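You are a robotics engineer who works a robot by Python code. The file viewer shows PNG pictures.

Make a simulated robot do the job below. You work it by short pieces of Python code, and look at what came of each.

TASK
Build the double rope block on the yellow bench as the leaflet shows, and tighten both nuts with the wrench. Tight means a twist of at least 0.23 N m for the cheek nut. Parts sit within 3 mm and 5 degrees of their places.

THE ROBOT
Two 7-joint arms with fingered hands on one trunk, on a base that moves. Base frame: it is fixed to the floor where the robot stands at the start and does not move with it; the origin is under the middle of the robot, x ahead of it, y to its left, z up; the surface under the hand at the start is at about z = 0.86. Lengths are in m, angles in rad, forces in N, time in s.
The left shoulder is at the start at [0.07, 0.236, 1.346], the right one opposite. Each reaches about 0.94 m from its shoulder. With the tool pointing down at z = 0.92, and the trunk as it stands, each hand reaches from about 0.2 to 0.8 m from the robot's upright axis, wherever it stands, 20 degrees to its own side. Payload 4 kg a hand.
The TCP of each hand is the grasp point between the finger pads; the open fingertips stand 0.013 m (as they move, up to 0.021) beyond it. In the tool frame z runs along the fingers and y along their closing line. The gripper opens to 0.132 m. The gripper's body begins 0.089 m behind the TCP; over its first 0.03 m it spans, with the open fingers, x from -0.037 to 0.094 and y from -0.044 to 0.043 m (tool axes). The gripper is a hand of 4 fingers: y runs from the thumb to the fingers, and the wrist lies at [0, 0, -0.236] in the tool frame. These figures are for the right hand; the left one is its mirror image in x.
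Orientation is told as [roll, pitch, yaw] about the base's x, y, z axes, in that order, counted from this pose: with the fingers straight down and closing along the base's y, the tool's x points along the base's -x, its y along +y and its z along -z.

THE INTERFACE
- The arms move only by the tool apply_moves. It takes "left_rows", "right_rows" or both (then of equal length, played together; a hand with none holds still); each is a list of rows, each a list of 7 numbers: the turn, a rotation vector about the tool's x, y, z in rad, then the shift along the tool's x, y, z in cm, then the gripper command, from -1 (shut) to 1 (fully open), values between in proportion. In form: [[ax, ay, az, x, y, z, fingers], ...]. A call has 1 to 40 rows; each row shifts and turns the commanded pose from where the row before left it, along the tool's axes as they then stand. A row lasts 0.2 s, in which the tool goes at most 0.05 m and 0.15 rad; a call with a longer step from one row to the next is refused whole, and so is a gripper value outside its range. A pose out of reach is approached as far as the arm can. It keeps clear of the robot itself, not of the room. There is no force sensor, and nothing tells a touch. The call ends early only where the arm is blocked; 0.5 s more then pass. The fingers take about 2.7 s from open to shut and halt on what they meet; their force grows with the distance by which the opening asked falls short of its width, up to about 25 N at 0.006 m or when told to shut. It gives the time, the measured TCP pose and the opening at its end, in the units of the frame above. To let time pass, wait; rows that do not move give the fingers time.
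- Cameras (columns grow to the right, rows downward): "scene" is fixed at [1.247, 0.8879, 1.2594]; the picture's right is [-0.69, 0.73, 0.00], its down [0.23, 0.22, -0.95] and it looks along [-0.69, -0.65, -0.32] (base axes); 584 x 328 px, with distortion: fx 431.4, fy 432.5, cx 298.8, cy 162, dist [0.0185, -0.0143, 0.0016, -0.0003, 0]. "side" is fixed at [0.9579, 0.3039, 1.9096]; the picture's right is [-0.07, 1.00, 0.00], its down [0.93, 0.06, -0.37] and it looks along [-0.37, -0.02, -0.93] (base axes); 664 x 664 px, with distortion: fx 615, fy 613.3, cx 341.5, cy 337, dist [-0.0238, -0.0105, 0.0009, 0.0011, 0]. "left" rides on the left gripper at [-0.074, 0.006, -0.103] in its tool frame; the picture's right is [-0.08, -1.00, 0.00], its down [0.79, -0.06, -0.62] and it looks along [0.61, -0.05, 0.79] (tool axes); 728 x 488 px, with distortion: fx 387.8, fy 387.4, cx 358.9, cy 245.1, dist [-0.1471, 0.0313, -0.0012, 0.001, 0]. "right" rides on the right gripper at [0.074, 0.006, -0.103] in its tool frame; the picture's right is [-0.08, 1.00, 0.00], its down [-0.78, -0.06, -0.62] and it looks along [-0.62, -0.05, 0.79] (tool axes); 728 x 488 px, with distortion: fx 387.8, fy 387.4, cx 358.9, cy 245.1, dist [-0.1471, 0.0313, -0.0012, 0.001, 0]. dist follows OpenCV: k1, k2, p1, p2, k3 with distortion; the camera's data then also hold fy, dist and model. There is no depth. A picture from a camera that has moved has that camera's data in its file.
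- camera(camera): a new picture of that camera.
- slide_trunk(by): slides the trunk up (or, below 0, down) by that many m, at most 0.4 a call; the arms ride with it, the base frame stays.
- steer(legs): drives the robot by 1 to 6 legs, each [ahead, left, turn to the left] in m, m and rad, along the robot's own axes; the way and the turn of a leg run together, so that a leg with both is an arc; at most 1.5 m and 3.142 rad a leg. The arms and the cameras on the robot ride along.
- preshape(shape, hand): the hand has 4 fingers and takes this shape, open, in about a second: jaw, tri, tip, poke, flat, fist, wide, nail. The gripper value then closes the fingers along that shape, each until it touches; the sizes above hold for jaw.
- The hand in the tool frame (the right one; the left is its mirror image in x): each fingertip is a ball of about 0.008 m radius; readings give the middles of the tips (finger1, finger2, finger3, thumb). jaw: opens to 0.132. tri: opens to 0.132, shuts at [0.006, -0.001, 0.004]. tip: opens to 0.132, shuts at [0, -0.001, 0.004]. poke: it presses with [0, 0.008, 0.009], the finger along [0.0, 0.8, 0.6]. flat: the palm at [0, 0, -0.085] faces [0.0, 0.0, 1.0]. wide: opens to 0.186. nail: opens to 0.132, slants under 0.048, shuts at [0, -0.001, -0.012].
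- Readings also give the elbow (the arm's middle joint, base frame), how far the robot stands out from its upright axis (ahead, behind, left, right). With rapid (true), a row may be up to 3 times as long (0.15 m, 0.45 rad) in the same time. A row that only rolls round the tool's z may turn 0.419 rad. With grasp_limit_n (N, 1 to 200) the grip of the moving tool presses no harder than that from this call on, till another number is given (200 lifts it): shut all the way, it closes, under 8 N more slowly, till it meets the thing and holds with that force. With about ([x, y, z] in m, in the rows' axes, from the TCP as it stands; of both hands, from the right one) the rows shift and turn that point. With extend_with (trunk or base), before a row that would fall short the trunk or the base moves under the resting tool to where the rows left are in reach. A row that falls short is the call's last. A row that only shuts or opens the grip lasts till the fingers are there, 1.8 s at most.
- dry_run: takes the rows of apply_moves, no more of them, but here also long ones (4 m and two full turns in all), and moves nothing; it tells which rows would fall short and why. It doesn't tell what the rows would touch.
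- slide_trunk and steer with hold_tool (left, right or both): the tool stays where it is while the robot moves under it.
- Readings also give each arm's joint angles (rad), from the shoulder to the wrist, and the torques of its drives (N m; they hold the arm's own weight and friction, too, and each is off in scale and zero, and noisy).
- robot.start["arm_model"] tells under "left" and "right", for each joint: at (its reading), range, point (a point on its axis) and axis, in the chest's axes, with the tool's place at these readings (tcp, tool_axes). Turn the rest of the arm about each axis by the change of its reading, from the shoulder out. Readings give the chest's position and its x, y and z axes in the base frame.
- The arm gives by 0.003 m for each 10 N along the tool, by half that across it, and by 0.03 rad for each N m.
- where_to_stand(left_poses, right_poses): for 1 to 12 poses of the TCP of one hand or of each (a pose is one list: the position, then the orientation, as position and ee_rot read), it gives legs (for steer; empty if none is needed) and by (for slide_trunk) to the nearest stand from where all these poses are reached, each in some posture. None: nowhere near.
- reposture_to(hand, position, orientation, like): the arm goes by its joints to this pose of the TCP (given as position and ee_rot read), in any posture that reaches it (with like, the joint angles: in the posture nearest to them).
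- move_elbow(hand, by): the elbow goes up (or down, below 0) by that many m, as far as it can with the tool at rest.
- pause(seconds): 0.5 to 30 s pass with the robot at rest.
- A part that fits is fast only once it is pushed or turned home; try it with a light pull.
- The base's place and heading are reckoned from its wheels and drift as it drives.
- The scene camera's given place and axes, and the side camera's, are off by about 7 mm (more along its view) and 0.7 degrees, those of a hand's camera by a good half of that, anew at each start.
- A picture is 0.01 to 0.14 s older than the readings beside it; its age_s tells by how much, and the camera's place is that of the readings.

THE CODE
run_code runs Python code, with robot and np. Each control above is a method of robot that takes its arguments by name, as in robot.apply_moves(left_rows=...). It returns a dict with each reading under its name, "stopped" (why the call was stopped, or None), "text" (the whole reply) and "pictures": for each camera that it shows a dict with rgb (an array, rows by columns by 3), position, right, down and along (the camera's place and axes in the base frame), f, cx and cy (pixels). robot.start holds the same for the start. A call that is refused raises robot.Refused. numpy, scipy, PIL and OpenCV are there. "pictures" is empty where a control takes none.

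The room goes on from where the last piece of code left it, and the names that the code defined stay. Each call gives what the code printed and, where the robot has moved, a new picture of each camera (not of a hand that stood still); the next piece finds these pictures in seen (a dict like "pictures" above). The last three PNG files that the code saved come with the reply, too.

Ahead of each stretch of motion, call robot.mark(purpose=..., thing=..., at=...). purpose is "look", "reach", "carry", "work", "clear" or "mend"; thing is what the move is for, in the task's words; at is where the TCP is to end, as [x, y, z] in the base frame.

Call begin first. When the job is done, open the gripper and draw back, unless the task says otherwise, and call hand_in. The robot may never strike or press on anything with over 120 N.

Request:
begin()

```text
The code runs in /workdir/runs/start0.
t: 0.0
left_position: [0.3593, 0.4303, 1.0677]
left_ee_rot: [-0.001, 0.001, -0.001]
left_finger_gap: 0.1316
left_shape: jaw
left_fingertips: [[-0.0232, 0.0737, 0.005], [0.0001, 0.0743, 0.0056], [0.0237, 0.0744, 0.0041], [-0.0002, -0.0761, 0.0043]]
left_joint angles: [-0.124, 2.004, -0.044, 2.262, -1.157, 0.216, -2.386]
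left_joint torques: [8.25, 13.57, 7.69, -1.44, 0.05, -0.05, -0.08]
left_elbow: [0.1193, 0.551, 1.4864]
right_position: [0.559, -0.03, 1.0929]
right_ee_rot: [-0.001, 0.003, 0.0]
right_finger_gap: 0.1319
right_shape: jaw
right_fingertips: [[0.0227, 0.0744, 0.0046], [-0.0003, 0.0743, 0.0052], [-0.0233, 0.0737, 0.0055], [0.0, -0.0749, 0.0044]]
right_joint angles: [1.831, 0.197, -1.77, 1.442, -1.457, 0.269, 1.236]
right_joint torques: [29.2, 2.36, 5.8, -3.72, 0.06, 0.24, -0.3]
right_elbow: [0.4067, -0.2712, 1.4302]
trunk travel left (down, up): [-0.825, 0.115]
robot x, y, heading: [-0.001, -0.0014, -0.0]
stands out: [0.609, 0.288, 0.638, 0.343]
chest position: [0.0037, 0.0028, 1.3467]
chest axes: [[1.0, 0.0, -0.0032], [0.0, 1.0, -0.0016], [0.0032, 0.0016, 1.0]]
at 0 s; pictures: scene, right, left, side
```

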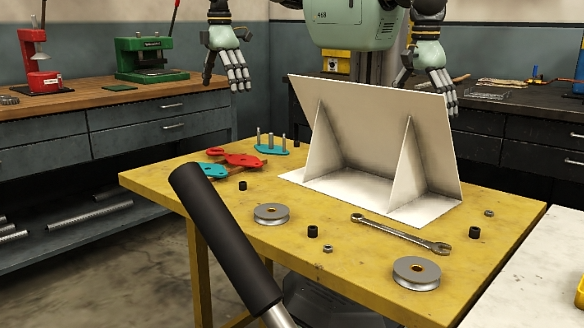

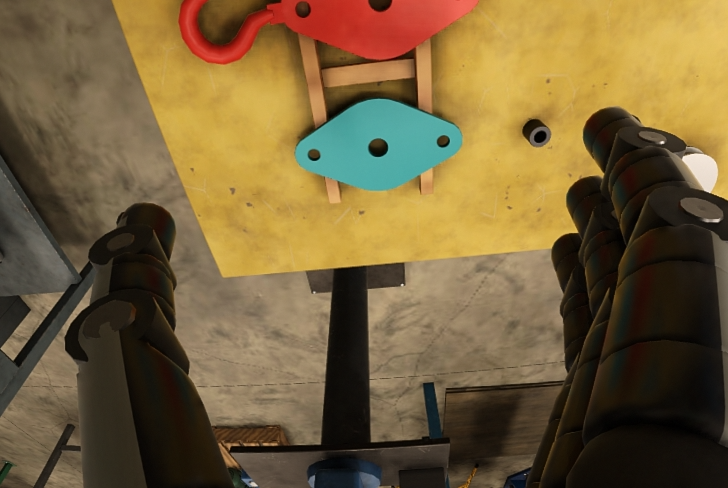

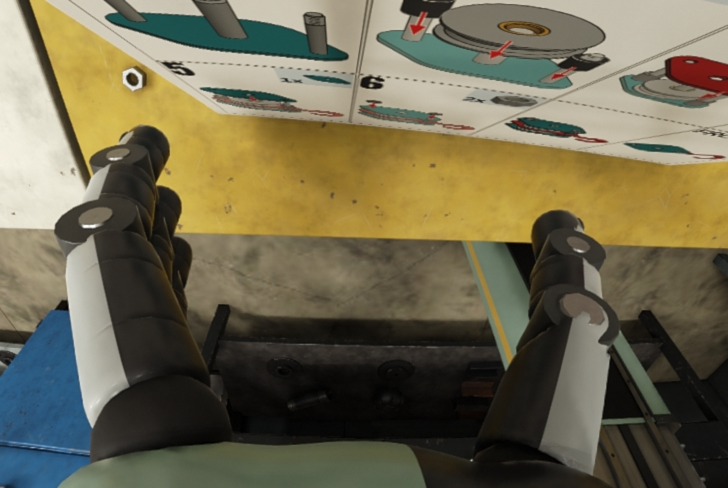

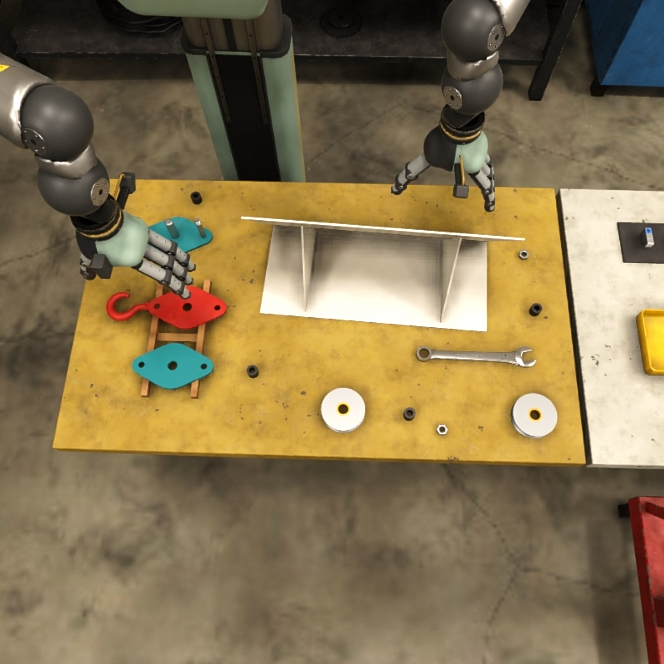

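```python
import numpy as np, cv2, json
from PIL import Image
st=robot.start
print(st.keys())
for k,v in st.items():
    if k not in('pictures','text'): print(k, v)
for c,p in st['pictures'].items():
    print(c,{k:(v if k!='rgb' else v.shape) for k,v in p.items()})
def save(img,name,scale=1,box=None):
    if box is not None:
        x0,y0,x1,y1=box; img=img[y0:y1,x0:x1]
    im=cv2.resize(np.ascontiguousarray(img),None,fx=scale,fy=scale,interpolation=cv2.INTER_CUBIC)
    Image.fromarray(im).save(name)
P=st['pictures']
save(P['side']['rgb'],'a.png',3,(40,160,320,460))
save(P['side']['rgb'],'b.png',3,(300,160,600,480))
save(P['left']['rgb'],'c.png',2,(0,0,728,250))
```

```text
dict_keys(['stopped', 'text', 't', 'left_position', 'left_ee_rot', 'left_finger_gap', 'left_shape', 'left_fingertips', 'left_joint angles', 'left_joint torques', 'left_elbow', 'right_position', 'right_ee_rot', 'right_finger_gap', 'right_shape', 'right_fingertips', 'right_joint angles', 'right_joint torques', 'right_elbow', 'trunk travel left (down, up)', 'robot x, y, heading', 'stands out', 'chest position', 'chest axes', 'pictures', 'arm_model'])
stopped None
t 0.0
left_position [0.3593, 0.4303, 1.0677]
left_ee_rot [-0.001, 0.001, -0.001]
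left_finger_gap 0.1316
left_shape jaw
left_fingertips [[-0.0232, 0.0737, 0.005], [0.0001, 0.0743, 0.0056], [0.0237, 0.0744, 0.0041], [-0.0002, -0.0761, 0.0043]]
left_joint angles [-0.124, 2.004, -0.044, 2.262, -1.157, 0.216, -2.386]
left_joint torques [8.25, 13.57, 7.69, -1.44, 0.05, -0.05, -0.08]
left_elbow [0.1193, 0.551, 1.4864]
right_position [0.559, -0.03, 1.0929]
right_ee_rot [-0.001, 0.003, 0.0]
right_finger_gap 0.1319
right_shape jaw
right_fingertips [[0.0227, 0.0744, 0.0046], [-0.0003, 0.0743, 0.0052], [-0.0233, 0.0737, 0.0055], [0.0, -0.0749, 0.0044]]
right_joint angles [1.831, 0.197, -1.77, 1.442, -1.457, 0.269, 1.236]
right_joint torques [29.2, 2.36, 5.8, -3.72, 0.06, 0.24, -0.3]
right_elbow [0.4067, -0.2712, 1.4302]
trunk travel left (down, up) [-0.825, 0.115]
robot x, y, heading [-0.001, -0.0014, -0.0]
stands out [0.609, 0.288, 0.638, 0.343]
chest position [0.0037, 0.0028, 1.3467]
chest axes [[1.0, 0.0, -0.0032], [0.0, 1.0, -0.0016], [0.0032, 0.0016, 1.0]]
arm_model {'left': {'at': [-0.12462, 2.00329, -0.04346, 2.26177, -1.15785, 0.21625, -2.38656], 'range': [[-1.15192, 2.96706], [-0.40143, 2.56563], [-2.56563, 2.56563], [0.03491, 2.51327], [-1.46608, 1.46608], [-2.00713, 2.00713], [-3.00197, 3.00197]], 'point': [[0.0657, 0.1601, 0.0008], [0.0657, 0.2333, 0.0009], [0.071, 0.3279, 0.0444], [0.1143, 0.5491, 0.1409], [0.3393, 0.4134, 0.0387], [0.3513, 0.4258, -0.0379], [0.3516, 0.4259, -0.0929]], 'axis': [[0.0, -1.0, -0.0016], [0.9926, 0.0002, -0.1211], [-0.0507, -0.9073, -0.4175], [-0.1529, 0.4202, -0.8945], [-0.668, -0.7109, -0.2198], [-0.7284, 0.6852, -0.0024], [-0.0054, -0.0022, 1.0]], 'slides': [False, False, False, False, False, False, False], 'tcp': [0.3525, 0.4263, -0.2742], 'tool_axes': [[-1.0, -0.0002, -0.0054], [-0.0002, 1.0, 0.0022], [0.0054, 0.0022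, -1.0]]}, 'right': {'at': [1.83068, 0.19775, -1.76994, 1.44182, -1.45718, 0.26948, 1.23482], 'range': [[-1.15192, 2.96706], [-0.40143, 2.56563], [-2.56563, 2.56563], [0.03491, 2.51327], [-1.46608, 1.46608], [-2.00713, 2.00713], [-3.00197, 3.00197]], 'point': [[0.0657, -0.1644, 0.0002], [0.0657, -0.2377, 0.0001], [0.1644, -0.2582, 0.0266], [0.402, -0.2759, 0.0842], [0.5306, -0.0259, 0.0631], [0.5507, -0.0326, -0.0124], [0.551, -0.0325, -0.0674]], 'axis': [[0.0, -1.0, -0.0016], [0.2601, 0.0016, -0.9656], [0.9468, -0.1968, 0.2547], [-0.2174, 0.1925, 0.9569], [0.9084, -0.3188, 0.2705], [0.3302, 0.9439, 0.0036], [0.0054, 0.0019, -1.0]], 'slides': [False, False, False, False, False, False, False], 'tcp': [0.552, -0.0322, -0.2488], 'tool_axes': [[-1.0, 0.0006, -0.0054], [0.0005, 1.0, 0.0019], [0.0054, 0.0019, -1.0]]}}
scene {'position': array([1.247 , 0.8879, 1.2594]), 'right': array([-0.6854,  0.7281,  0.    ]), 'down': array([ 0.2296,  0.2161, -0.949 ]), 'along': array([-0.691 , -0.6505, -0.3153]), 'f': 431.4, 'cx': 298.8, 'cy': 162.0, 'fy': 432.5, 'dist': array([ 0.0185, -0.0143,  0.0016, -0.0003,  0.    ]), 'model': 'radial', 'age_s': 0.059, 'rgb': (328, 584, 3)}
right {'position': array([ 0.4855, -0.0246,  1.1964]), 'right': array([ 0.0776,  0.997 , -0.0018]), 'down': array([ 0.7855, -0.0601,  0.616 ]), 'along': array([ 0.6141, -0.0491, -0.7877]), 'f': 387.8, 'cx': 358.9, 'cy': 245.1, 'fy': 387.4, 'dist': array([-0.1471,  0.0313, -0.0012,  0.001 ,  0.    ]), 'model': 'radial', 'age_s': 0.028, 'rgb': (488, 728, 3)}
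left {'position': array([0.4316, 0.4348, 1.1714]), 'right': array([ 0.0784, -0.9969,  0.001 ]), 'down': array([-0.7843, -0.0611,  0.6173]), 'along': array([-0.6154, -0.0492, -0.7866]), 'f': 387.8, 'cx': 358.9, 'cy': 245.1, 'fy': 387.4, 'dist': array([-0.1471,  0.0313, -0.0012,  0.001 ,  0.    ]), 'model': 'radial', 'age_s': 0.046, 'rgb': (488, 728, 3)}
side {'position': array([0.9579, 0.3039, 1.9096]), 'right': array([-0.0672,  0.9977,  0.    ]), 'down': array([ 0.9275,  0.0625, -0.3685]), 'along': array([-0.3677, -0.0248, -0.9296]), 'f': 615.0, 'cx': 341.5, 'cy': 337.0, 'fy': 613.3, 'dist': array([-0.0238, -0.0105,  0.0009,  0.0011,  0.    ]), 'model': 'radial', 'age_s': 0.098, 'rgb': (664, 664, 3)}
at 0 s; pictures: a.png, b.png, c.png
```

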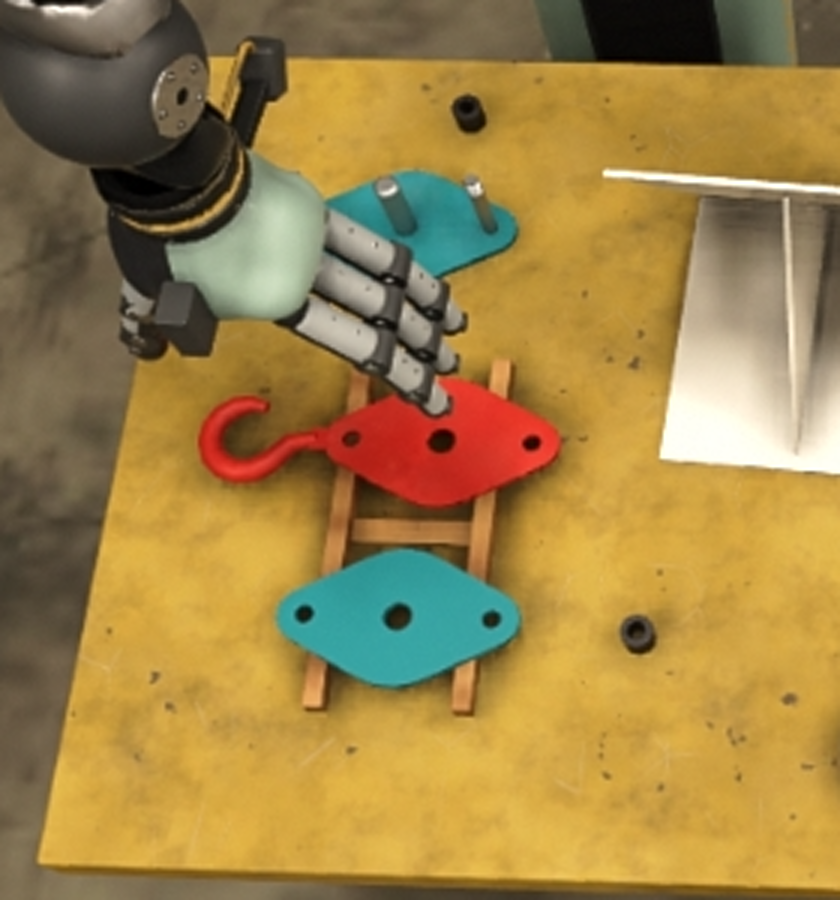

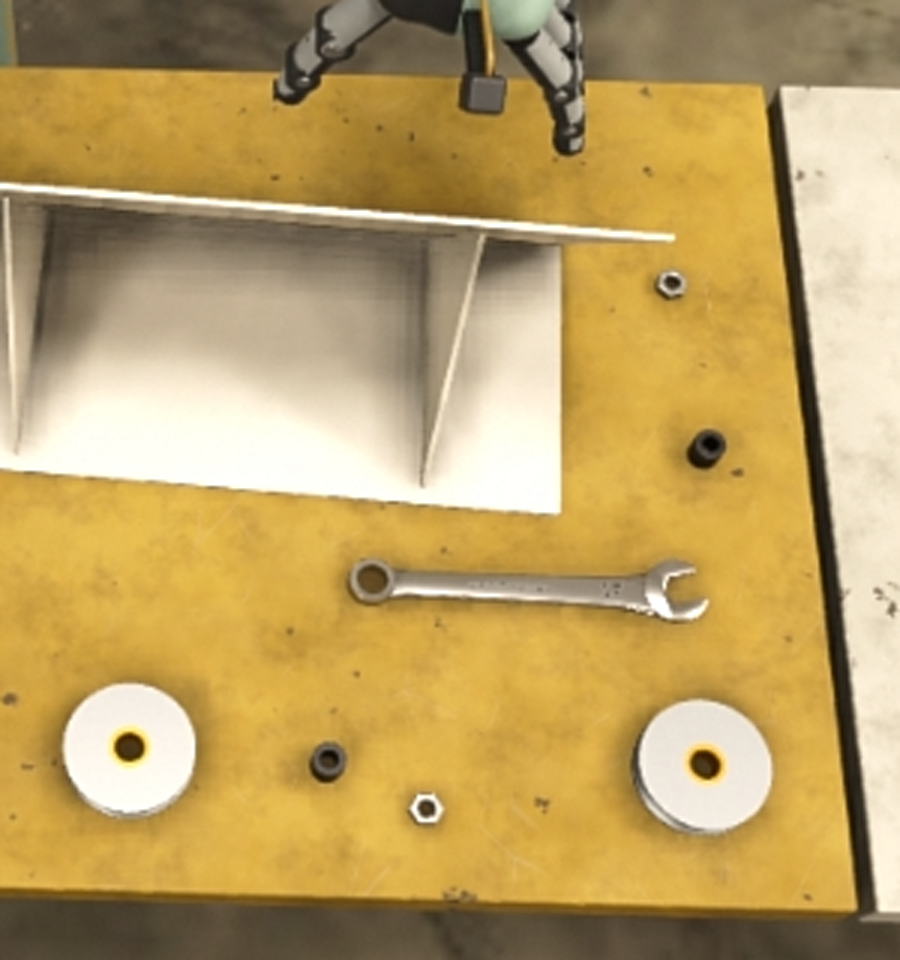

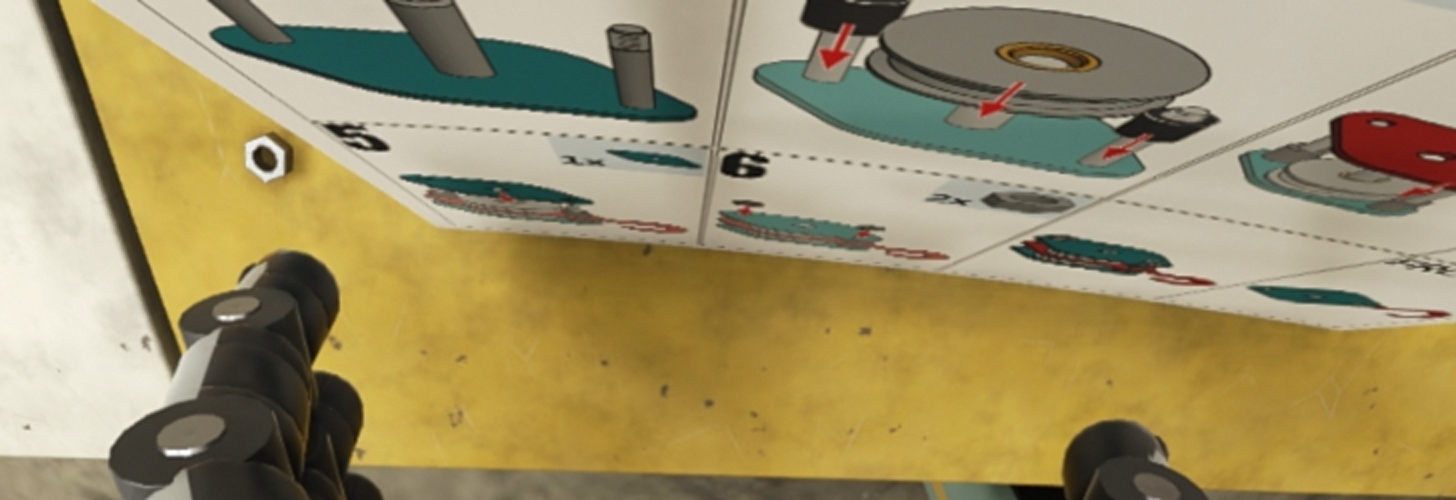

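```python
from scipy.spatial.transform import Rotation as Rot
np.set_printoptions(precision=4,suppress=True,linewidth=160)
def K_of(p): return np.array([[p['f'],0,p['cx']],[0,p.get('fy',p['f']),p['cy']],[0,0,1.]])
def Rc(p): 
    R=np.array([p['right'],p['down'],p['along']],float).T
    U,_,Vt=np.linalg.svd(R); return U@Vt
def ray(p,uv):
    uv=np.array(uv,float).reshape(-1,1,2)
    n=cv2.undistortPointsIter(uv,K_of(p),np.array(p['dist'],float),None,None,(3,50,1e-9)).reshape(-1,2)
    d=np.c_[n,np.ones(len(n))]@Rc(p).T
    return d/np.linalg.norm(d,axis=1,keepdims=True)
def onz(p,uv,z):
    d=ray(p,uv); o=np.array(p['position'])
    r=o+d*((z-o[2])/d[:,2])[:,None]
    return r[0] if len(r)==1 else r
def proj(p,X):
    X=np.array(X,float).reshape(-1,3)
    Xc=(X-np.array(p['position']))@Rc(p)
    uv,_=cv2.projectPoints(Xc,np.zeros(3),np.zeros(3),K_of(p),np.array(p['dist'],float))
    uv=uv.reshape(-1,2); return uv[0] if len(uv)==1 else uv
def tri(obs):
    A=np.zeros((3,3));b=np.zeros(3)
    for p,uv in obs:
        d=ray(p,uv)[0];M=np.eye(3)-np.outer(d,d);A+=M;b+=M@np.array(p['position'])
    X=np.linalg.solve(A,b)
    return X,[np.round(proj(p,X)-np.array(uv),1) for p,uv in obs]
P0=st['pictures']
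S=P0['side'];C=P0['scene']
for n,uv,z in [('sp1',(196,197),.875),('sp2',(252.5,371),.875),('sp3',(409,413),.875),('sp4',(535,309),.875),('sh1',(343,409),.875),('sh2',(535,414),.875),('nutA',(523.5,254),.867),('nutB',(442,429),.867),('red',(187,307),.88),('teal',(172.5,365.5),.88),('ring',(423.5,353.5),.865),('open',(527,357),.865),('base',(174,236),.865),
  ('c1',(54,447),.86),('c2',(585,463),.86),('c3',(555,188),.86),('lb1',(261,313),.86),('lb2',(486,331),.86),('lb3',(487,242),.86),('lb4',(273,226),.86)]:
    print(n,onz(S,uv,z))
print('sh1',tri([(S,(343,409)),(C,(271.5,210))]))
print('sh2',tri([(S,(535,414)),(C,(417,268))]))
print('nutB',tri([(S,(442,429)),(C,(327.5,247))]))
print('nutA',tri([(S,(523.5,254)),(C,(489,212))]))
print('c1',tri([(S,(54,447)),(C,(118,174))]))
print('ltop1',tri([(S,(241.5,217.5)),(C,(288,74))]))
print('ltop2',tri([(S,(524,239)),(C,(444,94))]))
print('teal',tri([(S,(172.5,365.5)),(P0['right'],(378,147))]))
print('nutA',tri([(S,(523.5,254)),(P0['left'],(134,78))]))
save(C['rgb'],'a.png',4,(160,110,340,260))
save(C['rgb'],'b.png',4,(330,180,530,310))
save(P0['right']['rgb'],'c.png',3,(160,0,580,230))
```

```text
sp1 [ 0.2671 -0.0341  0.875 ]
sp2 [0.6241 0.1233 0.875 ]
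sp3 [0.6819 0.402  0.875 ]
sp4 [0.4689 0.629  0.875 ]
sh1 [0.6825 0.2879 0.875 ]
sh2 [0.6692 0.6193 0.875 ]
nutA [0.3492 0.6151 0.867 ]
nutB [0.7044 0.4602 0.867 ]
red [ 0.5103 -0.0114  0.88  ]
teal [ 0.6251 -0.0189  0.88  ]
ring [0.5669 0.4261 0.865 ]
open [0.561  0.6129 0.865 ]
base [ 0.3534 -0.0664  0.865 ]
c1 [ 0.7802 -0.2058  0.86  ]
c2 [0.7457 0.7052 0.86  ]
c3 [0.1859 0.6885 0.86  ]
lb1 [0.5046 0.1227 0.86  ]
lb2 [0.5129 0.541  0.86  ]
lb3 [0.3231 0.5468 0.86  ]
lb4 [0.3151 0.1245 0.86  ]
sh1 (array([0.6869, 0.2864, 0.8828]), [array([-1. ,  1.2]), array([ 1.3, -0.3])])
sh2 (array([0.6739, 0.614 , 0.8813]), [array([-1.9,  1.5]), array([ 2.5, -0.8])])
nutB (array([0.7086, 0.4568, 0.872 ]), [array([-1.6,  1.6]), array([ 2.1, -0.6])])
nutA (array([0.3548, 0.6098, 0.8707]), [array([-2.1,  1.4]), array([ 2.2, -0.8])])
c1 (array([ 0.7845, -0.2044,  0.8658]), [array([-1.3,  1.8]), array([ 1.5, -0.1])])
ltop1 (array([0.4693, 0.121 , 1.1282]), [array([-0.8,  0.8]), array([ 0.6, -0.2])])
ltop2 (array([0.4778, 0.537 , 1.1273]), [array([-1.5,  1. ]), array([ 1.3, -0.6])])
teal (array([ 0.6251, -0.0191,  0.8799]), [array([-0.1,  0. ]), array([ 0.2, -0.1])])
nutA (array([0.3409, 0.6186, 0.8495]), [array([-0.8,  0.8]), array([-1.8,  1.8])])
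at 0 s; pictures: a.png, b.png, c.png
```

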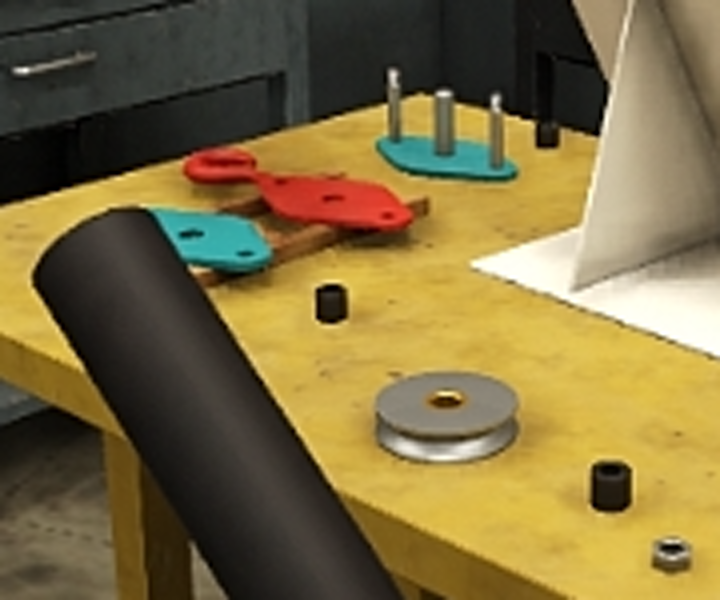

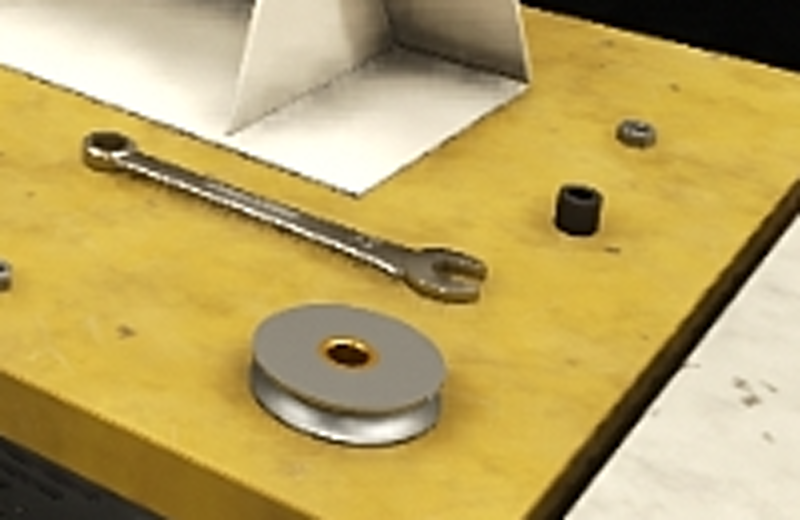

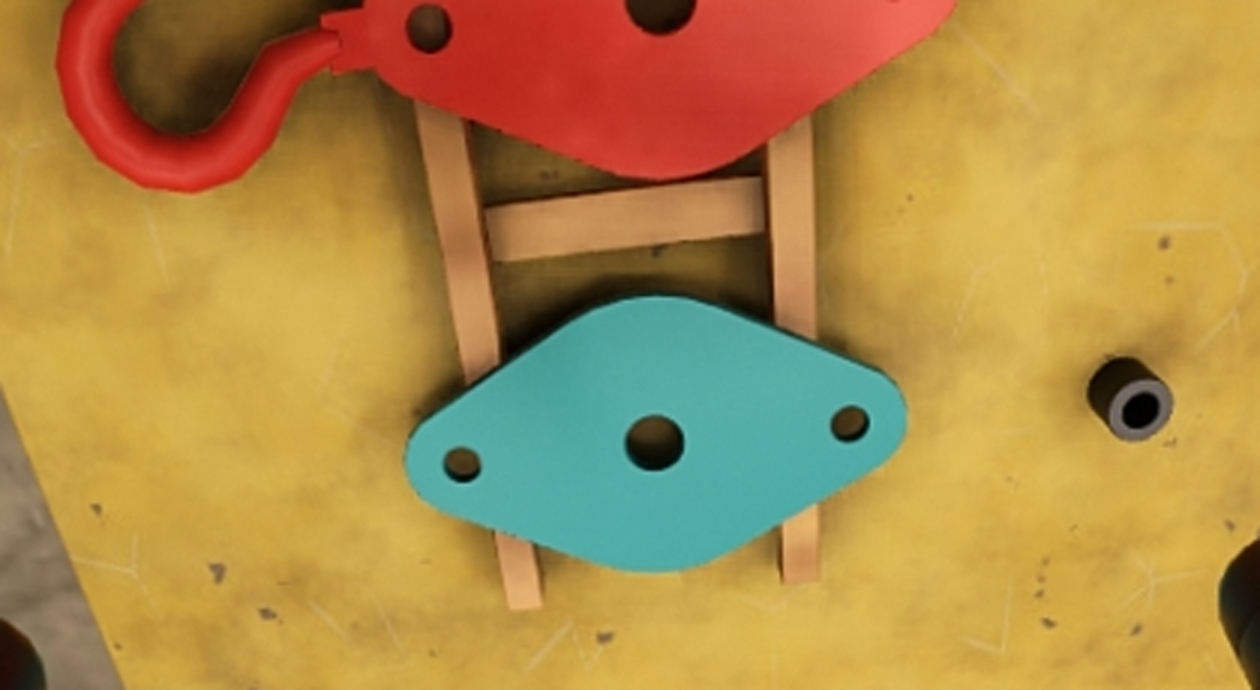

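```python
R0=np.diag([-1.,1,-1])
def Rof(rpy): return Rot.from_euler('xyz',rpy).as_matrix()@R0
def rpy_of(R): return Rot.from_matrix(R@R0).as_euler('xyz')
AM=st['arm_model']
def fk(hand,q,chest=None):
    m=AM[hand]; T=np.eye(4); pts=[];axs=[]
    for i in range(7):
        a=np.array(m['axis'][i]);a=a/np.linalg.norm(a);p=np.array(m['point'][i])
        pts.append(T[:3,:3]@p+T[:3,3]);axs.append(T[:3,:3]@a)
        R=Rot.from_rotvec(a*(q[i]-m['at'][i])).as_matrix()
        Ti=np.eye(4);Ti[:3,:3]=R;Ti[:3,3]=p-R@p;T=T@Ti
    tcp=T[:3,:3]@np.array(m['tcp'])+T[:3,3];Rt=T[:3,:3]@np.array(m['tool_axes']).T
    cp,cR=chest if chest is not None else CH
    return cp+cR@tcp,cR@Rt,np.array(pts)@cR.T+cp
CH=(np.array(st['chest position']),np.array(st['chest axes']).T)
for h in('left','right'):
    p,R,pts=fk(h,st[h+'_joint angles']);print(p,rpy_of(R));print(pts)
H=np.pi/2
L=[[0.683,0.288,0.87,0,0,H],[0.67,0.618,0.87,0,0,H],[0.682,0.402,0.87,0,0,H],[0.469,0.629,0.87,0,0,H],[0.349,0.615,0.865,0,0,H],[0.705,0.46,0.865,0,0,H],[0.564,0.52,0.865,0,0,H],[0.353,-0.125,0.9,0,0,H],[0.353,-0.01,0.9,0,0,H]]
Rr=[[0.267,-0.034,0.87,0,0,H],[0.624,0.123,0.87,0,0,H],[0.51,-0.011,0.875,0,0,H],[0.625,-0.019,0.875,0,0,H],[0.353,-0.125,0.88,0,0,H],[0.353,-0.01,0.88,0,0,H]]
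r=robot.where_to_stand(left_poses=L,right_poses=Rr);print(r['text'])
for l in L:
    print(l[:3],robot.where_to_stand(left_poses=[l])['text'])
save(C['rgb'],'a.png',4,(180,230,420,328))
```

```text
[0.3555 0.4287 1.0709] [ 0.0009 -0.003   0.0005]
[[0.0694 0.1629 1.347 ]
 [0.0694 0.2361 1.347 ]
 [0.0748 0.3307 1.3904]
 [0.1184 0.552  1.4866]
 [0.3431 0.4162 1.3838]
 [0.3549 0.4285 1.3072]
 [0.355  0.4285 1.2522]]
[ 0.5549 -0.0295  1.0963] [ 0.     -0.003  -0.0008]
[[ 0.0694 -0.1616  1.347 ]
 [ 0.0694 -0.2349  1.347 ]
 [ 0.1682 -0.2553  1.3732]
 [ 0.406  -0.2727  1.4302]
 [ 0.5343 -0.0226  1.4082]
 [ 0.5542 -0.0294  1.3327]
 [ 0.5543 -0.0294  1.2777]]
legs: [[0.15, 0.225, 0.0], [0.0, 0.0, -0.524]]
by: 0.0
[0.683, 0.288, 0.87] legs: [[0.0, 0.0, -0.262]]
by: -0.2
[0.67, 0.618, 0.87] legs: [[0.15, 0.15, 0.0]]
by: 0.0
[0.682, 0.402, 0.87] legs: [[0.15, 0.15, 0.0]]
by: 0.0
[0.469, 0.629, 0.87] legs: [[0.0, 0.075, 0.0]]
by: 0.0
[0.349, 0.615, 0.865] legs: []
by: 0.0
[0.705, 0.46, 0.865] legs: [[0.15, 0.15, 0.0]]
by: 0.0
[0.564, 0.52, 0.865] legs: [[0.0, 0.075, 0.0]]
by: -0.1
[0.353, -0.125, 0.9] legs: []
by: 0.0
[0.353, -0.01, 0.9] legs: []
by: 0.0
at 0 s; pictures: scene, side, a.png
```

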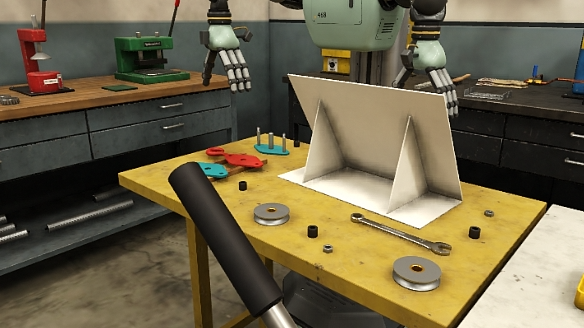

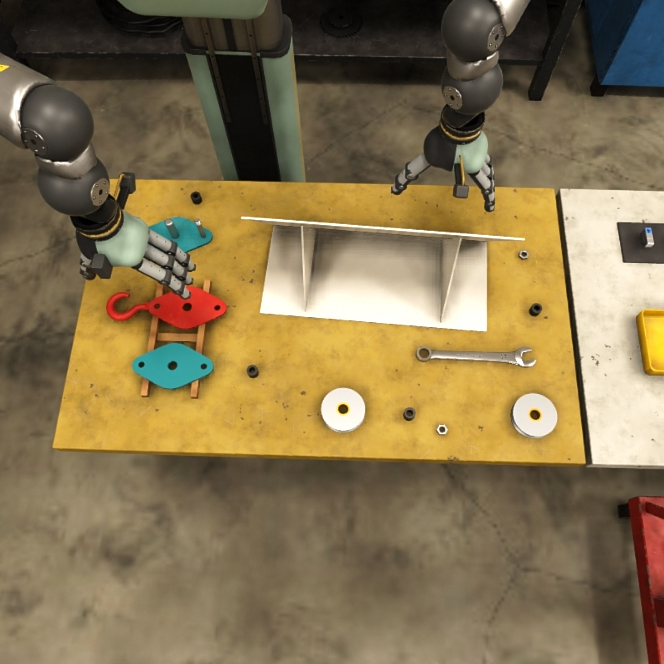

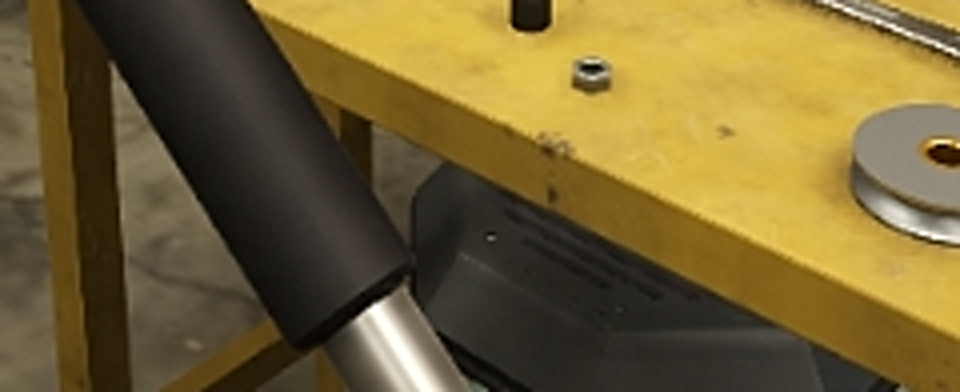

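```python
from scipy.spatial.transform import Slerp
def rows_from(p,R,poses,grips):
    rows=[]
    for (p1,R1),g in zip(poses,grips):
        w=Rot.from_matrix(R.T@R1).as_rotvec(); d=R.T@(p1-p)*100
        rows.append([float(x) for x in(*w,*d,g)]); p,R=p1,R1
    return rows
p=np.array(st['left_position']);R=Rof(st['left_ee_rot'])
poses=[(p+np.array([-0.06,-0.05,0.15])*s,Rof([0,0,2.9*s])) for s in np.linspace(0,1,22)[1:]]
r=robot.dry_run(left_rows=rows_from(p,R,poses,[1]*21));print({k:v for k,v in r.items() if k!='pictures'})
# column and chest, from the fixed cameras
save(S['rgb'],'a.png',4,(90,0,330,200))
save(C['rgb'],'b.png',5,(270,0,470,110))
```

```text
{'stopped': None, 'text': 'every row is in reach\nleft fingertips at the last pose, as now bent (base frame): [[0.258, 0.312, 1.212], [0.28, 0.307, 1.212], [0.302, 0.301, 1.212], [0.316, 0.452, 1.214]]', 'every row is in reach': '', 'left fingertips at the last pose, as now bent (base frame)': [[0.258, 0.312, 1.212], [0.28, 0.307, 1.212], [0.302, 0.301, 1.212], [0.316, 0.452, 1.214]]}
at 0 s; pictures: scene, side, a.png, b.png
```

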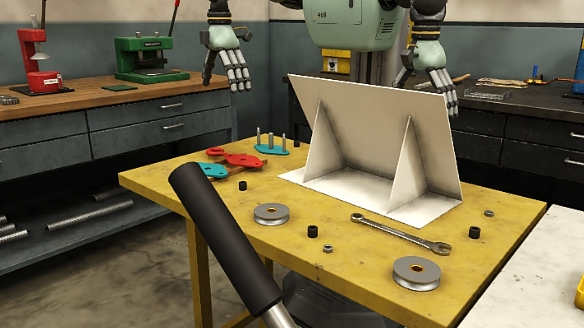

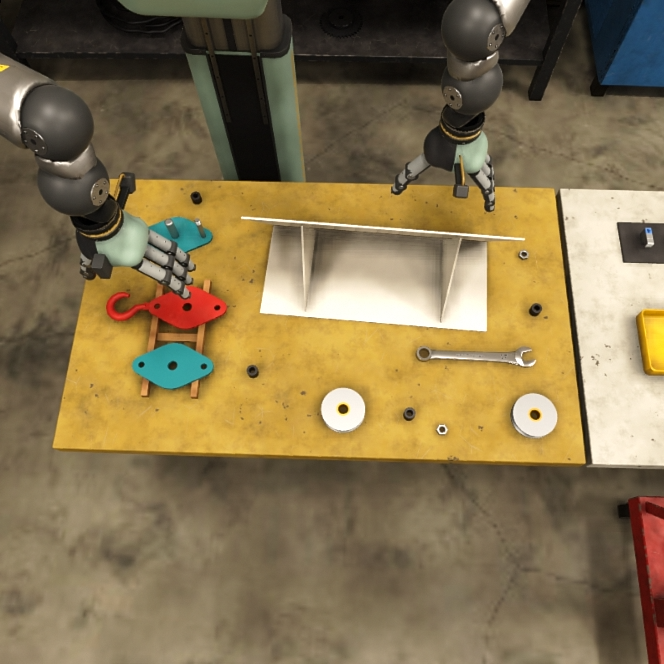

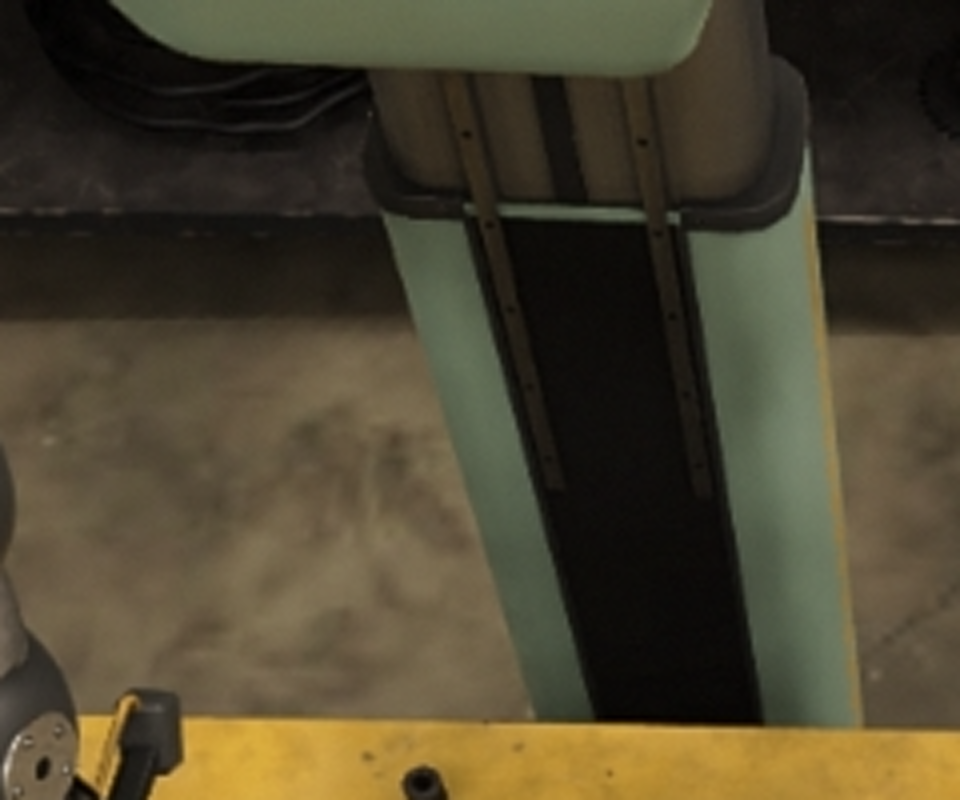

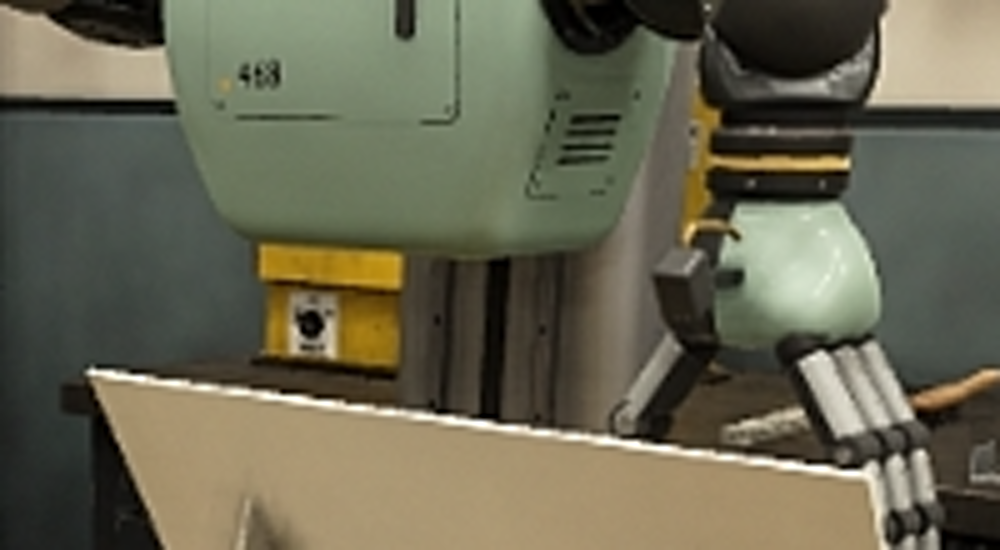

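```python
def ony(p,uv,y):
    d=ray(p,uv)[0];o=np.array(p['position']);return o+d*(y-o[1])/d[1]
print('column front',ony(S,(233,52),0),ony(S,(260,178),0),'chest bottom',ony(S,(196,17),0))
for uv in[(283,279),(330,312),(292,294)]: print([onz(C,uv,z) for z in(0.2,0.3)])
from scipy.optimize import least_squares
LB0=np.array([0.318,0.124,0.86]);LB1=np.array([0.326,0.545,0.86]);LT0=np.array([0.469,0.121,1.128]);LT1=np.array([0.478,0.54,1.128])
LP=np.array([LB0+(LB1-LB0)*a+(LT0-LB0)*b for a in np.linspace(0,1,30) for b in np.linspace(0,1,20)])
def segd(a,b,Pn):
    t=np.clip((Pn-a)@(b-a)/((b-a)@(b-a)),0,1);return np.linalg.norm(Pn-a-t[:,None]*(b-a),axis=1).min()
def clear(pts,tcp):
    return min(segd(pts[1],pts[3],LP)-0.06,segd(pts[3],pts[4],LP)-0.055,segd(pts[4],pts[5],LP)-0.055,segd(pts[5],tcp,LP)-0.045)
def chest_at(x,y,h,dz=0):
    Rz=Rot.from_euler('z',h).as_matrix();return (np.array([x,y,0])+Rz@np.array([0.0047+.004,0.004,1.3467-0.003+dz]),Rz@np.array(st['chest axes']).T)
def ik(hand,p,R,ch,q0,w=0.003):
    rg=np.array(AM[hand]['range']);q0=np.clip(q0,rg[:,0]+.03,rg[:,1]-.03)
    def f(q):
        pp,RR,_=fk(hand,q,ch)
        return np.r_[pp-p,0.3*Rot.from_matrix(RR@R.T).as_rotvec(),w*(q-q0)]
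    s=least_squares(f,q0,bounds=(rg[:,0]+.02,rg[:,1]-.02),max_nfev=60)
    pp,RR,pts=fk(hand,s.x,ch)
    return s.x,np.linalg.norm(s.fun[:6]),pts,pp
ql=np.array([1.6,0.6,-1.2*-1,1.4,-1.3,0.2,-0.8]);
qr=np.array(st['right_joint angles'])
for base in[(0.12,0.15,0,0),(0.1,0.15,-0.3,0),(0.15,0.2,-0.4,0),(0.15,0.225,-0.52,0)]:
    ch=chest_at(*base);print('base',base)
    for l in L:
        best=None
        for q0 in(np.array(st['left_joint angles']),np.array([1.83,0.2,-1.77,1.44,-1.45,0.27,0.]),np.array([1.0,1.0,-1.0,1.44,-1.0,0.27,0.])):
            q,e,pts,pp=ik('left',np.array(l[:3]),Rof(l[3:]),ch,q0)
            if e<0.002 and(best is None or clear(pts,pp)>best[0]): best=(clear(pts,pp),q,pts[3])
        print(' L',l[:2],None if best is None else(round(best[0],3),best[1].round(2),best[2].round(2)))
    for l in Rr:
        q,e,pts,pp=ik('right',np.array(l[:3]),Rof(l[3:]),ch,qr)
        print(' R',l[:2],round(e,3),round(clear(pts,pp),3),q.round(2),pts[3].round(2))
```

```text
column front [-0.0785  0.      0.9171] [-0.0916  0.      0.4511] chest bottom [0.0965 0.     1.1567]
[array([ 0.127 , -0.2594,  0.2   ]), array([ 0.2328, -0.1511,  0.3   ])]
[array([0.1581, 0.026 , 0.2   ]), array([0.2609, 0.1074, 0.3   ])]
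[array([ 0.1765, -0.1577,  0.2   ]), array([ 0.2775, -0.059 ,  0.3   ])]
base (0.12, 0.15, 0, 0)
 L [0.683, 0.288] (np.float64(0.124), array([ 1.54,  0.36, -2.06,  1.41, -1.07,  0.05, -0.5 ]), array([0.53, 0.48, 1.32]))
 L [0.67, 0.618] (np.float64(0.113), array([ 1.63,  0.9 , -2.27,  1.29, -0.95,  0.2 , -1.13]), array([0.43, 0.64, 1.34]))
 L [0.682, 0.402] (np.float64(0.115), array([ 1.57,  0.6 , -2.12,  1.47, -1.03,  0.05, -0.68]), array([0.5 , 0.56, 1.33]))
 L [0.469, 0.629] (np.float64(0.032), array([-0.08,  1.38, -0.29,  1.9 , -1.28, -0.3 , -1.26]), array([0.22, 0.73, 1.27]))
 L [0.349, 0.615] (np.float64(0.026), array([-0.24,  1.86, -0.76,  2.22, -0.56, -0.28, -1.16]), array([0.24, 0.73, 1.41]))
 L [0.705, 0.46] (np.float64(0.115), array([ 1.58,  0.63, -2.17,  1.33, -0.99,  0.14, -0.83]), array([0.49, 0.57, 1.33]))
 L [0.564, 0.52] (np.float64(0.035), array([ 1.6 ,  1.06, -2.17,  1.84, -1.01, -0.13, -0.84]), array([0.39, 0.68, 1.33]))
 L [0.353, -0.125] None
 L [0.353, -0.01] (np.float64(0.058), array([ 1.31, -0.38, -1.84,  1.71, -1.43, -0.26,  0.53]), array([0.49, 0.23, 1.26]))
 R [0.267, -0.034] 0.025 0.114 [ 1.06  0.59 -2.1   2.49 -1.45 -0.88  0.4 ] [ 0.45 -0.25  1.18]
 R [0.624, 0.123] 0.0 0.097 [ 1.64  0.1  -2.23  1.54 -0.92  0.09 -0.12] [ 0.54 -0.09  1.35]
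 R [0.51, -0.011] 0.0 0.084 [ 1.61  0.57 -2.2   2.08 -1.01 -0.25 -0.14] [ 0.5  -0.25  1.34]
 R [0.625, -0.019] 0.0 0.154 [ 1.69  0.46 -2.28  1.72 -0.91  0.02 -0.34] [ 0.52 -0.22  1.36]
 R [0.353, -0.125] 0.001 0.203 [ 1.38  1.17 -2.15  2.49 -1.12 -0.63 -0.37] [ 0.35 -0.39  1.3 ]
 R [0.353, -0.01] 0.0 0.088 [ 1.43  0.53 -2.19  2.47 -1.2  -0.61  0.29] [ 0.5  -0.24  1.28]
base (0.1, 0.15, -0.3, 0)
 L [0.683, 0.288] (np.float64(0.14), array([ 1.56,  0.8 , -2.08,  1.64, -1.05, -0.04, -0.44]), array([0.56, 0.5 , 1.32]))
 L [0.67, 0.618] (np.float64(0.115), array([ 1.6 ,  1.38, -2.17,  1.4 , -1.01,  0.1 , -1.22]), array([0.43, 0.65, 1.33]))
 L [0.682, 0.402] (np.float64(0.123), array([ 1.59,  1.05, -2.14,  1.66, -1.03, -0.03, -0.68]), array([0.51, 0.57, 1.33]))
 L [0.469, 0.629] (np.float64(0.032), array([ 0.6 ,  1.87, -1.49,  2.  , -0.68, -0.09, -1.17]), array([0.31, 0.69, 1.4 ]))
 L [0.349, 0.615] (np.float64(0.025), array([ 0.53,  2.  , -1.8 ,  2.21, -0.33, -0.23, -1.29]), array([0.28, 0.69, 1.44]))
 L [0.705, 0.46] (np.float64(0.122), array([ 1.6 ,  1.1 , -2.17,  1.52, -0.99,  0.04, -0.84]), array([0.5 , 0.59, 1.33]))
 L [0.564, 0.52] (np.float64(0.035), array([-0.25,  1.46, -0.22,  1.92, -1.16, -0.25, -0.98]), array([0.36, 0.68, 1.29]))
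 L [0.353, -0.125] (np.float64(0.093), array([ 1.39, -0.38, -1.84,  1.43, -1.35, -0.14,  0.55]), array([0.49, 0.11, 1.28]))
 L [0.353, -0.01] (np.float64(0.074), array([ 1.44, -0.13, -1.9 ,  1.91, -1.32, -0.23,  0.75]), array([0.54, 0.19, 1.29]))
 R [0.267, -0.034] 0.0 0.121 [ 1.4   0.34 -2.21  2.44 -1.21 -0.63  0.17] [ 0.39 -0.28  1.27]
 R [0.624, 0.123] 0.0 0.075 [ 1.64 -0.38 -2.36  1.12 -0.83  0.39 -0.25] [ 0.45 -0.05  1.34]
 R [0.51, -0.011] 0.0 0.083 [ 1.66  0.15 -2.21  1.78 -0.94 -0.04 -0.28] [ 0.43 -0.22  1.36]
 R [0.625, -0.019] 0.0 0.143 [ 1.69 -0.05 -2.36  1.33 -0.81  0.28 -0.43] [ 0.44 -0.16  1.36]
 R [0.353, -0.125] 0.0 0.203 [ 1.58  0.69 -2.22  2.29 -1.06 -0.4  -0.38] [ 0.31 -0.37  1.33]
 R [0.353, -0.01] 0.0 0.088 [ 1.53  0.27 -2.14  2.25 -1.12 -0.39  0.03] [ 0.41 -0.26  1.31]
base (0.15, 0.2, -0.4, 0)
 L [0.683, 0.288] (np.float64(0.144), array([ 1.54,  0.89, -2.07,  1.86, -1.07, -0.16, -0.23]), array([0.63, 0.53, 1.32]))
 L [0.67, 0.618] (np.float64(0.146), array([-0.19,  1.72, -0.54,  1.75, -0.82,  0.03, -1.01]), array([0.48, 0.7 , 1.38]))
 L [0.682, 0.402] (np.float64(0.145), array([ 1.57,  1.2 , -2.12,  1.92, -1.05, -0.18, -0.5 ]), array([0.57, 0.62, 1.33]))
 L [0.469, 0.629] (np.float64(0.032), array([-0.13,  2.01, -1.29,  2.21, -0.12, -0.2 , -1.03]), array([0.46, 0.68, 1.46]))
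 L [0.349, 0.615] (np.float64(0.026), array([ 0.45,  2.  , -2.09,  2.34,  0.03, -0.38, -1.39]), array([0.38, 0.72, 1.45]))
 L [0.705, 0.46] (np.float64(0.144), array([ 1.57,  1.29, -2.13,  1.81, -1.03, -0.12, -0.69]), array([0.55, 0.64, 1.33]))
 L [0.564, 0.52] (np.float64(0.036), array([ 1.44,  1.7 , -2.1 ,  2.17, -0.99, -0.34, -0.8 ]), array([0.43, 0.72, 1.33]))
 L [0.353, -0.125] None
 L [0.353, -0.01] (np.float64(0.076), array([ 1.41, -0.24, -1.89,  1.83, -1.34, -0.22,  0.9 ]), array([0.57, 0.16, 1.28]))
 R [0.267, -0.034] 0.003 0.121 [ 1.14  0.63 -1.99  2.49 -1.45 -0.74 -0.08] [ 0.3  -0.31  1.21]
 R [0.624, 0.123] 0.0 0.088 [ 1.66 -0.3  -2.29  1.34 -0.85  0.25 -0.27] [ 0.48 -0.05  1.35]
 R [0.51, -0.011] 0.0 0.084 [ 1.65  0.21 -2.21  1.89 -0.95 -0.11 -0.35] [ 0.43 -0.22  1.35]
 R [0.625, -0.019] 0.0 0.148 [ 1.7   0.01 -2.33  1.47 -0.83  0.2  -0.49] [ 0.45 -0.16  1.37]
 R [0.353, -0.125] 0.0 0.203 [ 1.58  0.82 -2.24  2.33 -1.05 -0.43 -0.58] [ 0.27 -0.36  1.33]
 R [0.353, -0.01] 0.0 0.088 [ 1.5   0.38 -2.17  2.35 -1.14 -0.47 -0.08] [ 0.39 -0.27  1.3 ]
base (0.15, 0.225, -0.52, 0)
 L [0.683, 0.288] (np.float64(0.146), array([ 1.54,  1.01, -2.08,  1.93, -1.07, -0.2 , -0.17]), array([0.65, 0.53, 1.32]))
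 L [0.67, 0.618] (np.float64(0.151), array([ 0.63,  1.78, -1.4 ,  1.83, -0.8 , -0.01, -0.99]), array([0.49, 0.7 , 1.38]))
 L [0.682, 0.402] (np.float64(0.145), array([ 1.55,  1.33, -2.11,  1.99, -1.05, -0.22, -0.45]), array([0.59, 0.63, 1.33]))
 L [0.469, 0.629] (np.float64(0.032), array([ 0.54,  2.04, -1.88,  2.25, -0.27, -0.25, -1.13]), array([0.43, 0.71, 1.45]))
 L [0.349, 0.615] (np.float64(0.026), array([ 0.39,  1.94, -2.28,  2.35,  0.3 , -0.41, -1.42]), array([0.45, 0.71, 1.43]))
 L [0.705, 0.46] (np.float64(0.145), array([ 1.54,  1.44, -2.11,  1.88, -1.03, -0.17, -0.65]), array([0.56, 0.65, 1.33]))
 L [0.564, 0.52] (np.float64(0.037), array([ 1.38,  1.83, -2.11,  2.23, -0.94, -0.38, -0.78]), array([0.45, 0.72, 1.34]))
 L [0.353, -0.125] None
 L [0.353, -0.01] (np.float64(0.078), array([ 1.42, -0.18, -1.88,  1.82, -1.34, -0.21,  0.95]), array([0.57, 0.15, 1.28]))
 R [0.267, -0.034] 0.0 0.121 [ 1.43  0.55 -2.24  2.46 -1.14 -0.64 -0.28] [ 0.28 -0.3   1.28]
 R [0.624, 0.123] 0.0 0.082 [ 1.63 -0.38 -2.27  1.23 -0.9   0.27 -0.41] [ 0.45 -0.04  1.34]
 R [0.51, -0.011] 0.0 0.084 [ 1.68  0.12 -2.23  1.8  -0.92 -0.04 -0.45] [ 0.39 -0.2   1.36]
 R [0.625, -0.019] 0.0 0.141 [ 1.71 -0.12 -2.38  1.35 -0.78  0.3  -0.55] [ 0.43 -0.13  1.37]
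 R [0.353, -0.125] 0.0 0.203 [ 1.64  0.72 -2.26  2.23 -1.01 -0.33 -0.7 ] [ 0.24 -0.34  1.34]
 R [0.353, -0.01] 0.0 0.088 [ 1.55  0.36 -2.17  2.28 -1.1  -0.4  -0.25] [ 0.34 -0.26  1.32]
at 0 s; pictures: none, as the robot has not moved
```

```python
ims=[robot.camera(camera='scene')['pictures']['scene']['rgb'].astype(float) for i in range(8)]
A=np.mean(ims,0)
g=(255*(A/255)**0.5).astype(np.uint8)
save(g,'a.png',7,(240,240,410,328))
def draw(img,p,X,col=(255,0,0),scale=1,box=(0,0),r=2):
    for uv in np.atleast_2d(proj(p,X)):
        cv2.circle(img,(int(round((uv[0]-box[0]+.5)*scale-.5)),int(round((uv[1]-box[1]+.5)*scale-.5))),r,col,-1)
for z in(0,0.1,0.2,0.3):
    print(z,proj(C,[[0.25,-0.25,z],[0.25,0,z],[0.25,0.25,z],[0,-0.25,z],[0.29,-0.17,z]]).round(0).tolist())
```

```text
0 [[264.0, 333.0], [308.0, 364.0], [362.0, 402.0], [304.0, 306.0], [270.0, 348.0]]
0.1 [[264.0, 313.0], [309.0, 343.0], [363.0, 379.0], [305.0, 287.0], [270.0, 327.0]]
0.2 [[263.0, 293.0], [309.0, 321.0], [365.0, 355.0], [305.0, 268.0], [269.0, 306.0]]
0.3 [[263.0, 271.0], [309.0, 297.0], [366.0, 330.0], [305.0, 248.0], [269.0, 283.0]]
at 0 s; pictures: a.png
```

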